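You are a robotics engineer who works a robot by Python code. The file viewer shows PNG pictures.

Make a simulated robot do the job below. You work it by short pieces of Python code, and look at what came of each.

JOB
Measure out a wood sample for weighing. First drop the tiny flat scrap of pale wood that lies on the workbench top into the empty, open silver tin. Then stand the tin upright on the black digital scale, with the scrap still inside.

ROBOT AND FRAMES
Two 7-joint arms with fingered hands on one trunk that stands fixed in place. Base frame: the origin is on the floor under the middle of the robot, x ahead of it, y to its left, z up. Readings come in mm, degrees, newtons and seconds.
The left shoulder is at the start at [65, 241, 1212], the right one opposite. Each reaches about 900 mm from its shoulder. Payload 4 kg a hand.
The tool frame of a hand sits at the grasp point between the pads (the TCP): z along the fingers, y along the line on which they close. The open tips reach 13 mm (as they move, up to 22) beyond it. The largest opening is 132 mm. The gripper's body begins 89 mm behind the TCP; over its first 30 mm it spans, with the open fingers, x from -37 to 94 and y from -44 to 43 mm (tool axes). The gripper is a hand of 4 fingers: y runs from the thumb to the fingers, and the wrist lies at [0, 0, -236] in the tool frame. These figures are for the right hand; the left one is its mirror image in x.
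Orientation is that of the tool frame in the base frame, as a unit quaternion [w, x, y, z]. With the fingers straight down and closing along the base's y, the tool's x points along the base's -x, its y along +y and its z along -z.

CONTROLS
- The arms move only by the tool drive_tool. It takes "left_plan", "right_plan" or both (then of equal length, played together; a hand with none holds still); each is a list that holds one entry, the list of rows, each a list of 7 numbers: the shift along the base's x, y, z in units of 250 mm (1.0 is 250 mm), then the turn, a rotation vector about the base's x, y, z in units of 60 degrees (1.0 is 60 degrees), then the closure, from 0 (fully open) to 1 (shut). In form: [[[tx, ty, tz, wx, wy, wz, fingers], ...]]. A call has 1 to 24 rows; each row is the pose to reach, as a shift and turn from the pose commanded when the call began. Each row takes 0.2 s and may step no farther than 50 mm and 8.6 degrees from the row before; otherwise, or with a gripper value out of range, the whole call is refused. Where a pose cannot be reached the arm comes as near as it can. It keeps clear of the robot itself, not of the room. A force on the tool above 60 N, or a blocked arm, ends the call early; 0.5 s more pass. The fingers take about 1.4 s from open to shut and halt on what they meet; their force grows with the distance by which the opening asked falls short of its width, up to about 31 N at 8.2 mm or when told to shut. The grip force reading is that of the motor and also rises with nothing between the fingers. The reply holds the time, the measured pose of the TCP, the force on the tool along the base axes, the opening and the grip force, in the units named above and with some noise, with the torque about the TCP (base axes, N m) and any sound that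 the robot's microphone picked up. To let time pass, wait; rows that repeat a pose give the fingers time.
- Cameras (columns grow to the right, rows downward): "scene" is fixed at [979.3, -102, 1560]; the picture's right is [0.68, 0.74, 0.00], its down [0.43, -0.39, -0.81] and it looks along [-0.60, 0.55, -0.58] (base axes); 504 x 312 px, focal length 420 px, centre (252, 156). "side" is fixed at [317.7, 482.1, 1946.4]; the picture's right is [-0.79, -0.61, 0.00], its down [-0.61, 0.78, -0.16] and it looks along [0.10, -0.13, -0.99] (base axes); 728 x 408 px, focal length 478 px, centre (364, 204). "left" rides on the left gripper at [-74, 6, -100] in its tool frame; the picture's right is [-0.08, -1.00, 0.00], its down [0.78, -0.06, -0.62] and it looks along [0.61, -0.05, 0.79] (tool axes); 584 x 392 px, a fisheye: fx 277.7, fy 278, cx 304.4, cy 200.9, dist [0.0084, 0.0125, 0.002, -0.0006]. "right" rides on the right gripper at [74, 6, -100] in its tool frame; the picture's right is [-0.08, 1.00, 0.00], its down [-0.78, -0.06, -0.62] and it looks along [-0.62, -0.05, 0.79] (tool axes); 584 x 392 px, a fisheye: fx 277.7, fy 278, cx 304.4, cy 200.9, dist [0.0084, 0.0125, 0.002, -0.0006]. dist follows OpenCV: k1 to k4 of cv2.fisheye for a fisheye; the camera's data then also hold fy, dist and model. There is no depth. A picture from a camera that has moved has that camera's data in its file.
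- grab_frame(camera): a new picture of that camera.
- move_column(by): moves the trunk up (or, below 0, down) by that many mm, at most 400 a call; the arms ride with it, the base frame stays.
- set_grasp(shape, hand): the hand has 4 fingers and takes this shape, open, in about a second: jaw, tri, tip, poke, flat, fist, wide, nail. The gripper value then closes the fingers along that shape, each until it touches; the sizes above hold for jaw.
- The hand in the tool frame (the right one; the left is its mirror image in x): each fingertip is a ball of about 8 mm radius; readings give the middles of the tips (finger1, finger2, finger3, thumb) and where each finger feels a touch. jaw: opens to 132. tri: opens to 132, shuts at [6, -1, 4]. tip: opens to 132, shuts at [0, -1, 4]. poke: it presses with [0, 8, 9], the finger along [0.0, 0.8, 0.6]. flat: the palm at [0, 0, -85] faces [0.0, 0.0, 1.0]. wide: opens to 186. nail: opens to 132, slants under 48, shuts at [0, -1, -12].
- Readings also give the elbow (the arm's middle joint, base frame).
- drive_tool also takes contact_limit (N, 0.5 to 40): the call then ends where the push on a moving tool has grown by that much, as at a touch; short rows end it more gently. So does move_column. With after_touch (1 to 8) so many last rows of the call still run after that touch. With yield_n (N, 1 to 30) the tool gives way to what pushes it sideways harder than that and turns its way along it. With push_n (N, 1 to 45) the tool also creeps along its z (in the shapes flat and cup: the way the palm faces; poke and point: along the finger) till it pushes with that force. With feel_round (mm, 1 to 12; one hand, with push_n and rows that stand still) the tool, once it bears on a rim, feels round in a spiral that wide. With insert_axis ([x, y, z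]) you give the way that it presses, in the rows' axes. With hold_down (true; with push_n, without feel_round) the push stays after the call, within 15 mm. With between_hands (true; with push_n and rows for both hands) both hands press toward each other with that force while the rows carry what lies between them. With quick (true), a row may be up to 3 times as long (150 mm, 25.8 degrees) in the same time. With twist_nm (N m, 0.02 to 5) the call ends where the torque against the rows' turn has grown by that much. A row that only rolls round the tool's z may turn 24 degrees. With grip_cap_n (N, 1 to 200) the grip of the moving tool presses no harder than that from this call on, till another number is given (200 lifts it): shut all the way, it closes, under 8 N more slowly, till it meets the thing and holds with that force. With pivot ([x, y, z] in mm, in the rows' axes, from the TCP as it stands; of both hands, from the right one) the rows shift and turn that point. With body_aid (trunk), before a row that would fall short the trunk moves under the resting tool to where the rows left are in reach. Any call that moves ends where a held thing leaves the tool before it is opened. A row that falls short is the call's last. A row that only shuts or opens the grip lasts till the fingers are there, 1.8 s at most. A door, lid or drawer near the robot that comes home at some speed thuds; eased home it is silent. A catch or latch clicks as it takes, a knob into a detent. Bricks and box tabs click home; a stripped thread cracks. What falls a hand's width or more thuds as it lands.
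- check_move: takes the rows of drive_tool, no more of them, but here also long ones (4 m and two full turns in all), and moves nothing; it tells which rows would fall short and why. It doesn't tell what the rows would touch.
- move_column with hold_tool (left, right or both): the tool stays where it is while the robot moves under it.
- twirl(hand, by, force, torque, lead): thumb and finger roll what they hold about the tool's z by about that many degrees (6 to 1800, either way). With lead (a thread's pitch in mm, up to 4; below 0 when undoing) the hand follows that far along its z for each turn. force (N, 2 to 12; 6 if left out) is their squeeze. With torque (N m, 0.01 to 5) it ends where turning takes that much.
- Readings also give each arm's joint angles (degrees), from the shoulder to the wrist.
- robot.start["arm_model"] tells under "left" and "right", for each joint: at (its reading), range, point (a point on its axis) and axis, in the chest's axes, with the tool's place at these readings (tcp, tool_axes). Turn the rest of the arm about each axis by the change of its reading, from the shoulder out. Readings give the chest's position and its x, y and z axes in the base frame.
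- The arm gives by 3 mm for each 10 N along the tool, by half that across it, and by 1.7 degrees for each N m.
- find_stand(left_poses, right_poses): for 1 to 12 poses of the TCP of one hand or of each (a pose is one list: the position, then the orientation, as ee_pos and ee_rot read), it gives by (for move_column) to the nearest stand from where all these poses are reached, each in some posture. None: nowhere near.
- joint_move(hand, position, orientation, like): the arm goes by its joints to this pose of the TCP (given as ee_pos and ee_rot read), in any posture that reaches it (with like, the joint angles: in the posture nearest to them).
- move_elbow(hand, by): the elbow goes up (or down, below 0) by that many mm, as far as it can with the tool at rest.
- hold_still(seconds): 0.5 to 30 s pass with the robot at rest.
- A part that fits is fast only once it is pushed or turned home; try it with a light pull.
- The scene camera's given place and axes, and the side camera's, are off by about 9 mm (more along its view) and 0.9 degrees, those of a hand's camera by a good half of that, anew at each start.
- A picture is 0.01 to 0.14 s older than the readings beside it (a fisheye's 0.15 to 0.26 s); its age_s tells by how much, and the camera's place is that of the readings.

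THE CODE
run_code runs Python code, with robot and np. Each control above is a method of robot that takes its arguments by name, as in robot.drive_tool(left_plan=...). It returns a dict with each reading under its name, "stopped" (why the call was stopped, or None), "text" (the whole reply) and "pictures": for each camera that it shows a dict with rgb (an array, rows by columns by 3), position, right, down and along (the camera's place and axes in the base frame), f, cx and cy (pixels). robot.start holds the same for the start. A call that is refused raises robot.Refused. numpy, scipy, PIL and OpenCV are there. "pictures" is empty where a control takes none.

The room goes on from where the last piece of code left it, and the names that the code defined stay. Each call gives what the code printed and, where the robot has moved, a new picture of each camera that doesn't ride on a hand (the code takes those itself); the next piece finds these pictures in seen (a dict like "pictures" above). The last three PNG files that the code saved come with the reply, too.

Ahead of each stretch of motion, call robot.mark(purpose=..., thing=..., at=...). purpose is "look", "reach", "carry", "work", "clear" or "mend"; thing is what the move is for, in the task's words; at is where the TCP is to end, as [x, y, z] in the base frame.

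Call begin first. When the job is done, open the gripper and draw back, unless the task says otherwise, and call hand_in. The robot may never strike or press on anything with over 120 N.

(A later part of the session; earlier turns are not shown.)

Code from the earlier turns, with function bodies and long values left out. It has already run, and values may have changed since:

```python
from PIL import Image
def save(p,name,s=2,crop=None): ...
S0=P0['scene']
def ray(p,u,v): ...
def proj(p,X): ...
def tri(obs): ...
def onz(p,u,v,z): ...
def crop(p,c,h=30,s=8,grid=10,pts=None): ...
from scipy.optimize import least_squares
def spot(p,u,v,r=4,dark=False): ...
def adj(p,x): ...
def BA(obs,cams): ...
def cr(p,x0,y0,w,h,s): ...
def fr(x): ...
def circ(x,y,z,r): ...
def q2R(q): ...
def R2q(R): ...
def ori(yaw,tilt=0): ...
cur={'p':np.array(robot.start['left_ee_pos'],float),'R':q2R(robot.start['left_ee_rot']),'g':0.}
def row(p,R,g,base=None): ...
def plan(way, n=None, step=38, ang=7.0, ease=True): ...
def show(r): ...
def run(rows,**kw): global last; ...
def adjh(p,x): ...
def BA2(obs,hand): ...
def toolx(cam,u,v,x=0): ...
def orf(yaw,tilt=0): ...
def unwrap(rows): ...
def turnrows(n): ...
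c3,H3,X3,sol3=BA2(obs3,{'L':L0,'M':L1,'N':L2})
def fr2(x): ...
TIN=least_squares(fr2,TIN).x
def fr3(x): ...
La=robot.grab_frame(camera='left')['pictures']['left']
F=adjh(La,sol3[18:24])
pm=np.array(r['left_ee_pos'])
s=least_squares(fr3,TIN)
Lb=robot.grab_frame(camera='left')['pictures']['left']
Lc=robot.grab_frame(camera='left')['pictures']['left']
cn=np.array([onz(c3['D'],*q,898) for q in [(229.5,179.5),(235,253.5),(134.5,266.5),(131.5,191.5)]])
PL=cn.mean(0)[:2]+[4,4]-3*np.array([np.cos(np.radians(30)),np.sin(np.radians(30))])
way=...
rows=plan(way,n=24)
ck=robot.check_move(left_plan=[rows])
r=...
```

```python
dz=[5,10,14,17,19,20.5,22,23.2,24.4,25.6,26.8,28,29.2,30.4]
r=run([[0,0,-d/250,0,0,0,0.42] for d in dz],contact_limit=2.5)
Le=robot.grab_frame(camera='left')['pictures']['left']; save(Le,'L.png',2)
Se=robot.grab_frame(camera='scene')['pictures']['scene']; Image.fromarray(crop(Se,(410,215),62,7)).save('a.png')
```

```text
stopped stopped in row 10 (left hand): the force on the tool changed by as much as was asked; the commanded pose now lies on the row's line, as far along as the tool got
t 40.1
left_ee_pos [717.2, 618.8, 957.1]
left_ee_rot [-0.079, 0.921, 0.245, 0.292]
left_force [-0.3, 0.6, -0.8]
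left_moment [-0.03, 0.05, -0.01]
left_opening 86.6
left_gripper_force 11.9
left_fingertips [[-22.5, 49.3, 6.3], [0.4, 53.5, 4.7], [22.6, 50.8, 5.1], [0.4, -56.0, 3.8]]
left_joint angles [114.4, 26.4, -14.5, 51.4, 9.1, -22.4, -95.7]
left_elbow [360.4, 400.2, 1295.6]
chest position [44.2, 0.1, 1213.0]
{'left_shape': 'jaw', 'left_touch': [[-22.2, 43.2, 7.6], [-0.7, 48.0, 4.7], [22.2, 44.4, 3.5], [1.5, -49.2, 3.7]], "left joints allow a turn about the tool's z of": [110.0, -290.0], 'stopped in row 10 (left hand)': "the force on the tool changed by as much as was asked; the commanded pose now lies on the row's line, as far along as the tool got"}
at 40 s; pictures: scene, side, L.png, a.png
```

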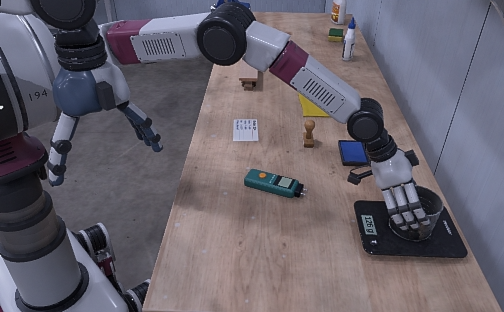

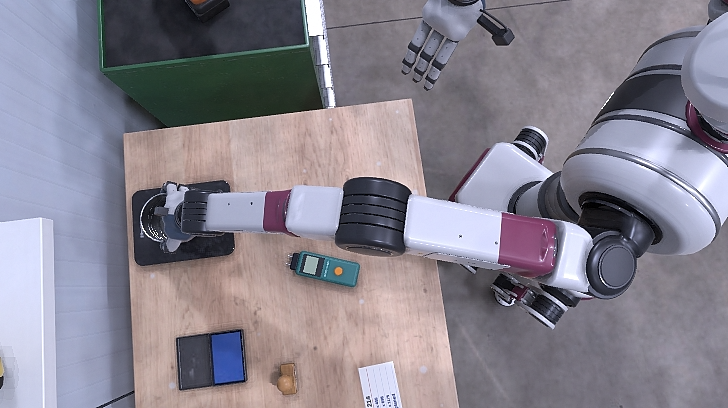

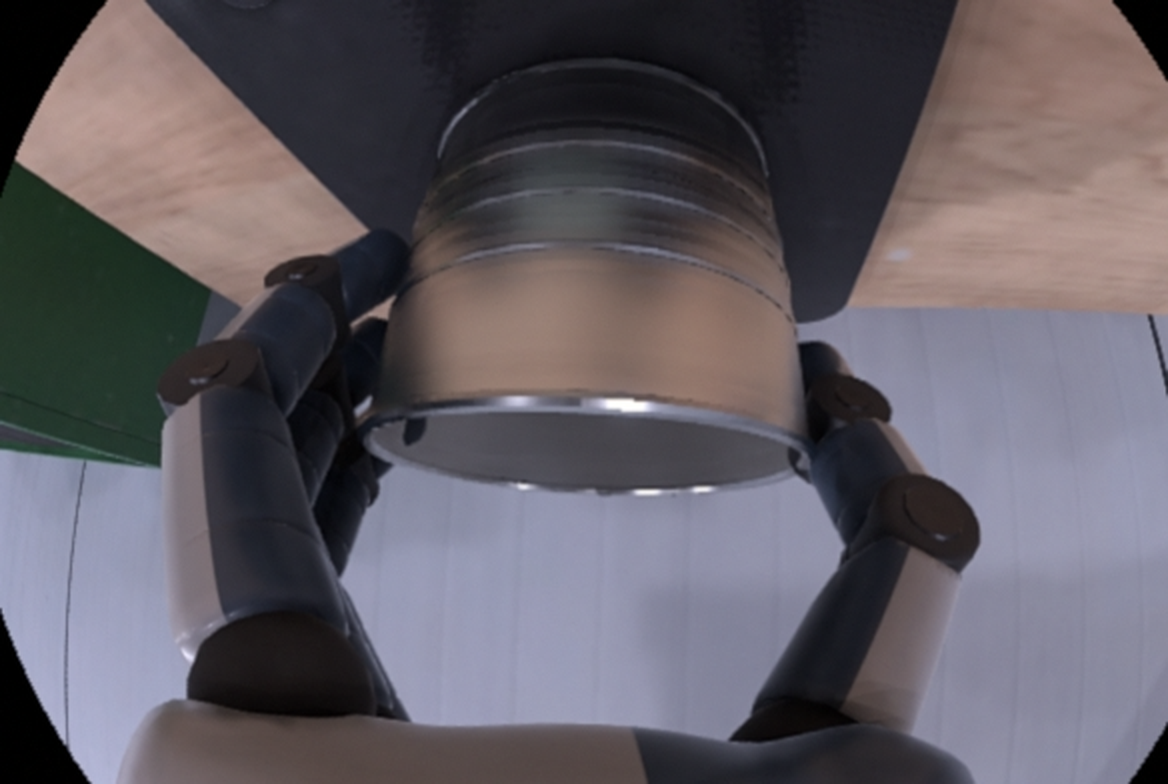

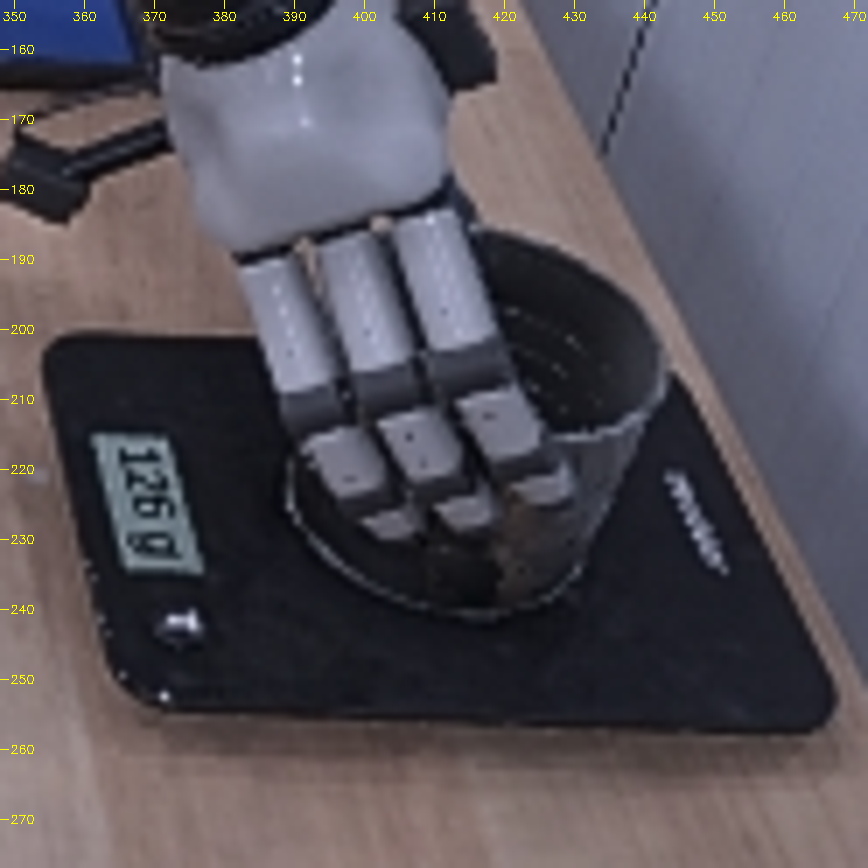

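```python
cur['R']=orf(30,35)
robot.mark(purpose='clear',thing='open silver tin on the black digital scale',at=[590,545,1110])
r=run([[0,0,0,0,0,0,0.25],[0,0,0,0,0,0,0.0]])
if r['left_opening']>120 and not r['stopped']:
    p=cur['p'].copy(); back=-cur['R'].apply([0,0,1])
    rows=plan([(p+back*35+[0,0,8],orf(30,35),0.),(p+back*100+[0,0,10],orf(30,35),0.),([590,545,1110],orf(30,35),0.)],n=11)
    ck=robot.check_move(left_plan=[rows]); print(ck['text'])
    if 'every row is in reach' in ck['text']: r=run(rows)
Lf=robot.grab_frame(camera='left')['pictures']['left']; save(Lf,'L.png',2)
Sf=robot.grab_frame(camera='scene')['pictures']['scene']; Df=robot.grab_frame(camera='side')['pictures']['side']
Image.fromarray(np.hstack([crop(Sf,(410,215),62,6),crop(Df,(180,222),62,6)])).save('a.png')
Image.fromarray(np.vstack([np.hstack([S0['rgb'],Sf['rgb']])])).resize((2016,624),Image.LANCZOS).save('b.png')
```

```text
stopped None
t 42.0
left_ee_pos [717.2, 618.7, 957.3]
left_ee_rot [-0.075, 0.922, 0.246, 0.289]
left_force [0.7, 0.4, 1.0]
left_moment [-0.01, -0.05, -0.02]
left_opening 131.1
left_gripper_force 0.0
left_fingertips [[-23.1, 74.2, 5.1], [0.0, 74.3, 5.5], [22.7, 74.0, 5.5], [0.1, -74.8, 2.6]]
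left_joint angles [114.3, 26.6, -14.4, 50.9, 9.1, -23.1, -95.7]
left_elbow [360.4, 400.2, 1295.6]
chest position [44.3, 0.1, 1213.1]
{'left_mean force': [-0.01, 0.03, 0.03], 'left_shape': 'jaw', "left joints allow a turn about the tool's z of": [110.0, -290.0]}
every row is in reach
left fingertips at the last pose, as now bent (base frame): [[613.0, 473.0, 1092.0], [629.0, 483.0, 1105.0], [645.0, 492.0, 1118.0], [554.0, 611.0, 1107.0]]
stopped None
t 44.7
left_ee_pos [589.7, 546.8, 1110.1]
left_ee_rot [-0.076, 0.922, 0.245, 0.29]
left_force [-0.2, 0.5, 0.6]
left_moment [0.01, -0.01, 0.0]
left_opening 131.0
left_gripper_force 0.1
left_fingertips [[-23.1, 74.2, 5.1], [0.0, 74.3, 5.5], [22.7, 74.0, 5.5], [0.1, -75.8, 3.5]]
left_joint angles [154.3, 15.3, -26.7, 97.7, 3.9, -14.9, -94.0]
left_elbow [250.7, 345.5, 1485.9]
chest position [44.4, -0.0, 1213.0]
{'left_shape': 'jaw', "left joints allow a turn about the tool's z of": [140.0, -320.0]}
at 45 s; pictures: scene, side, L.png, a.png
```

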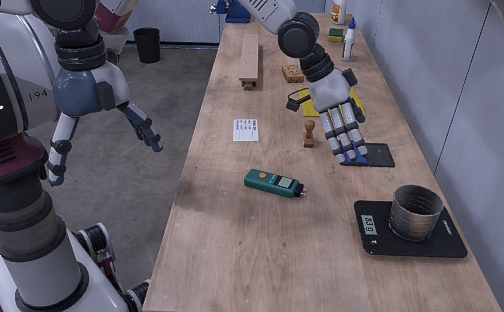

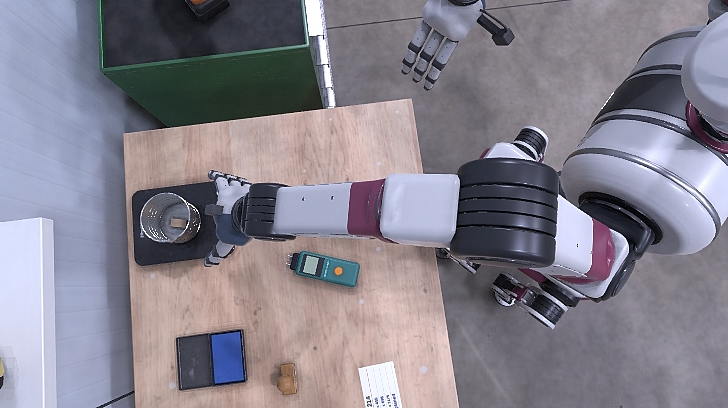

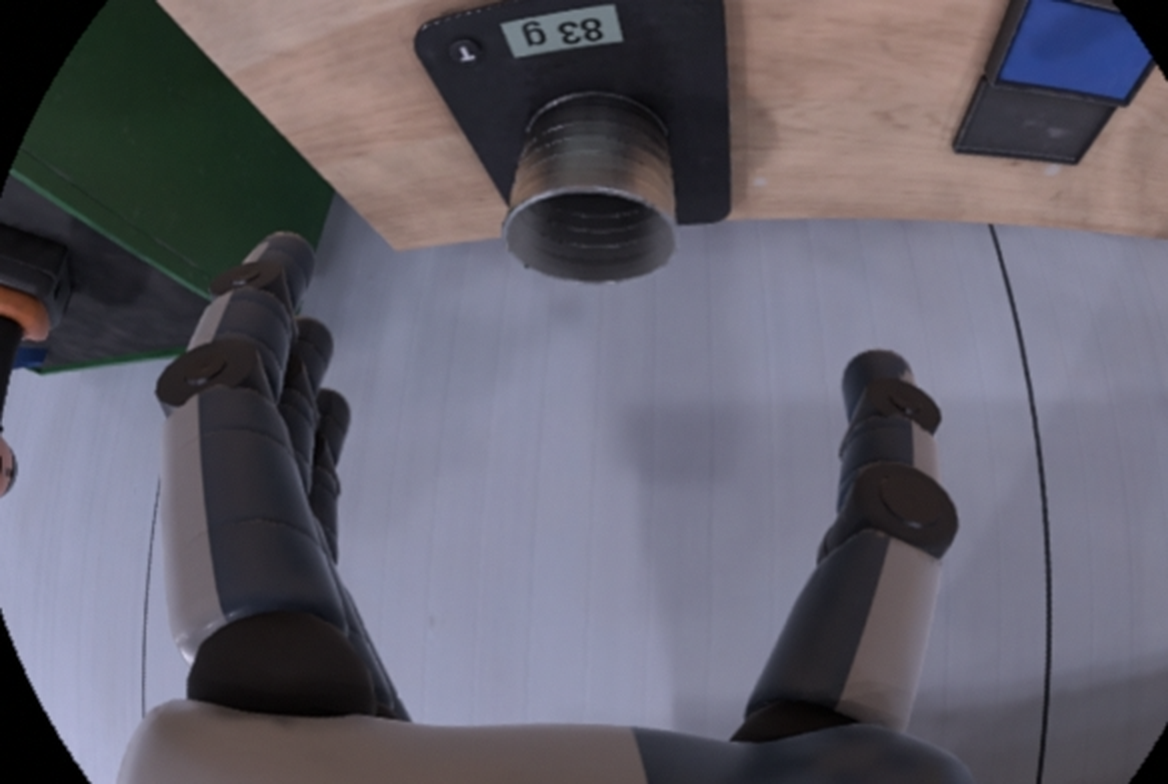

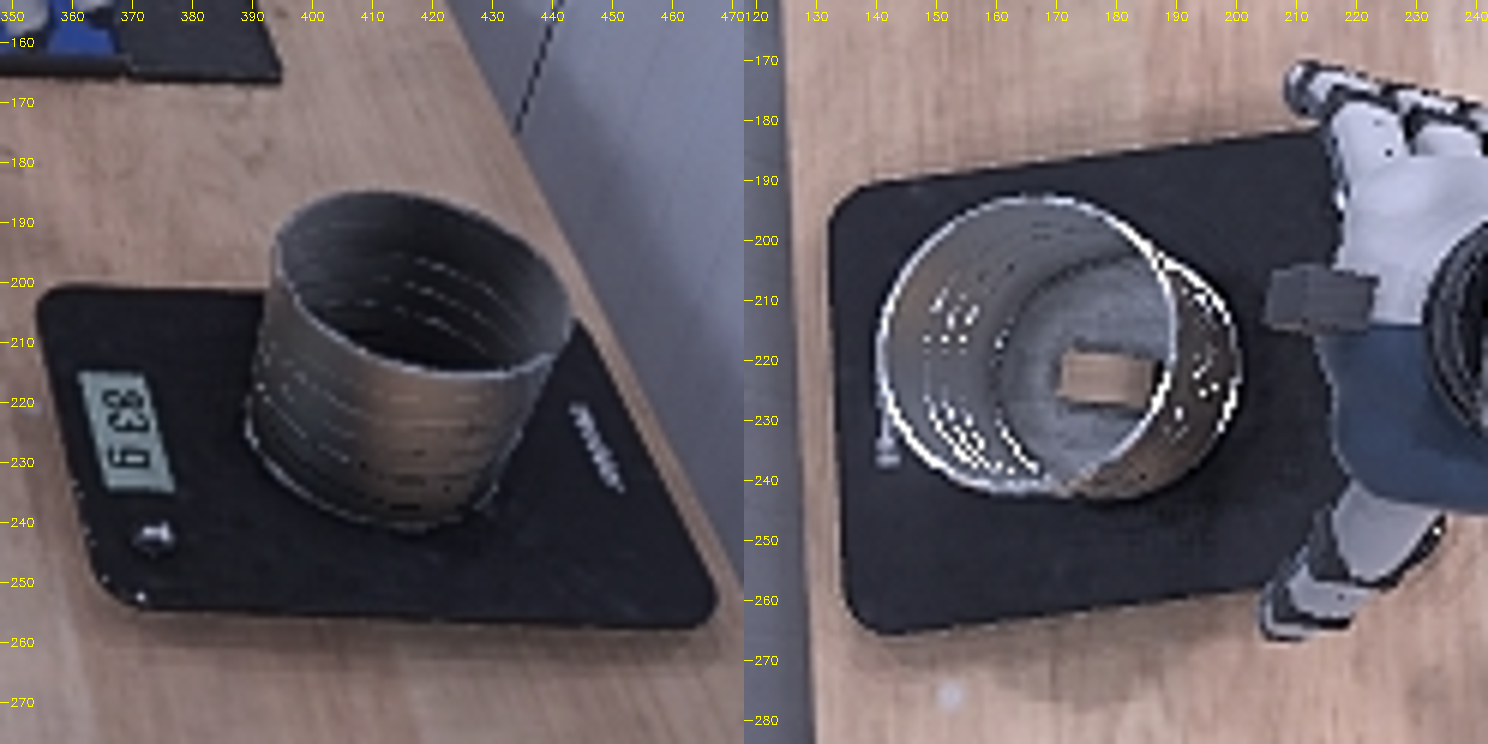

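Request:
hand_in()

```text
Handed in.
```

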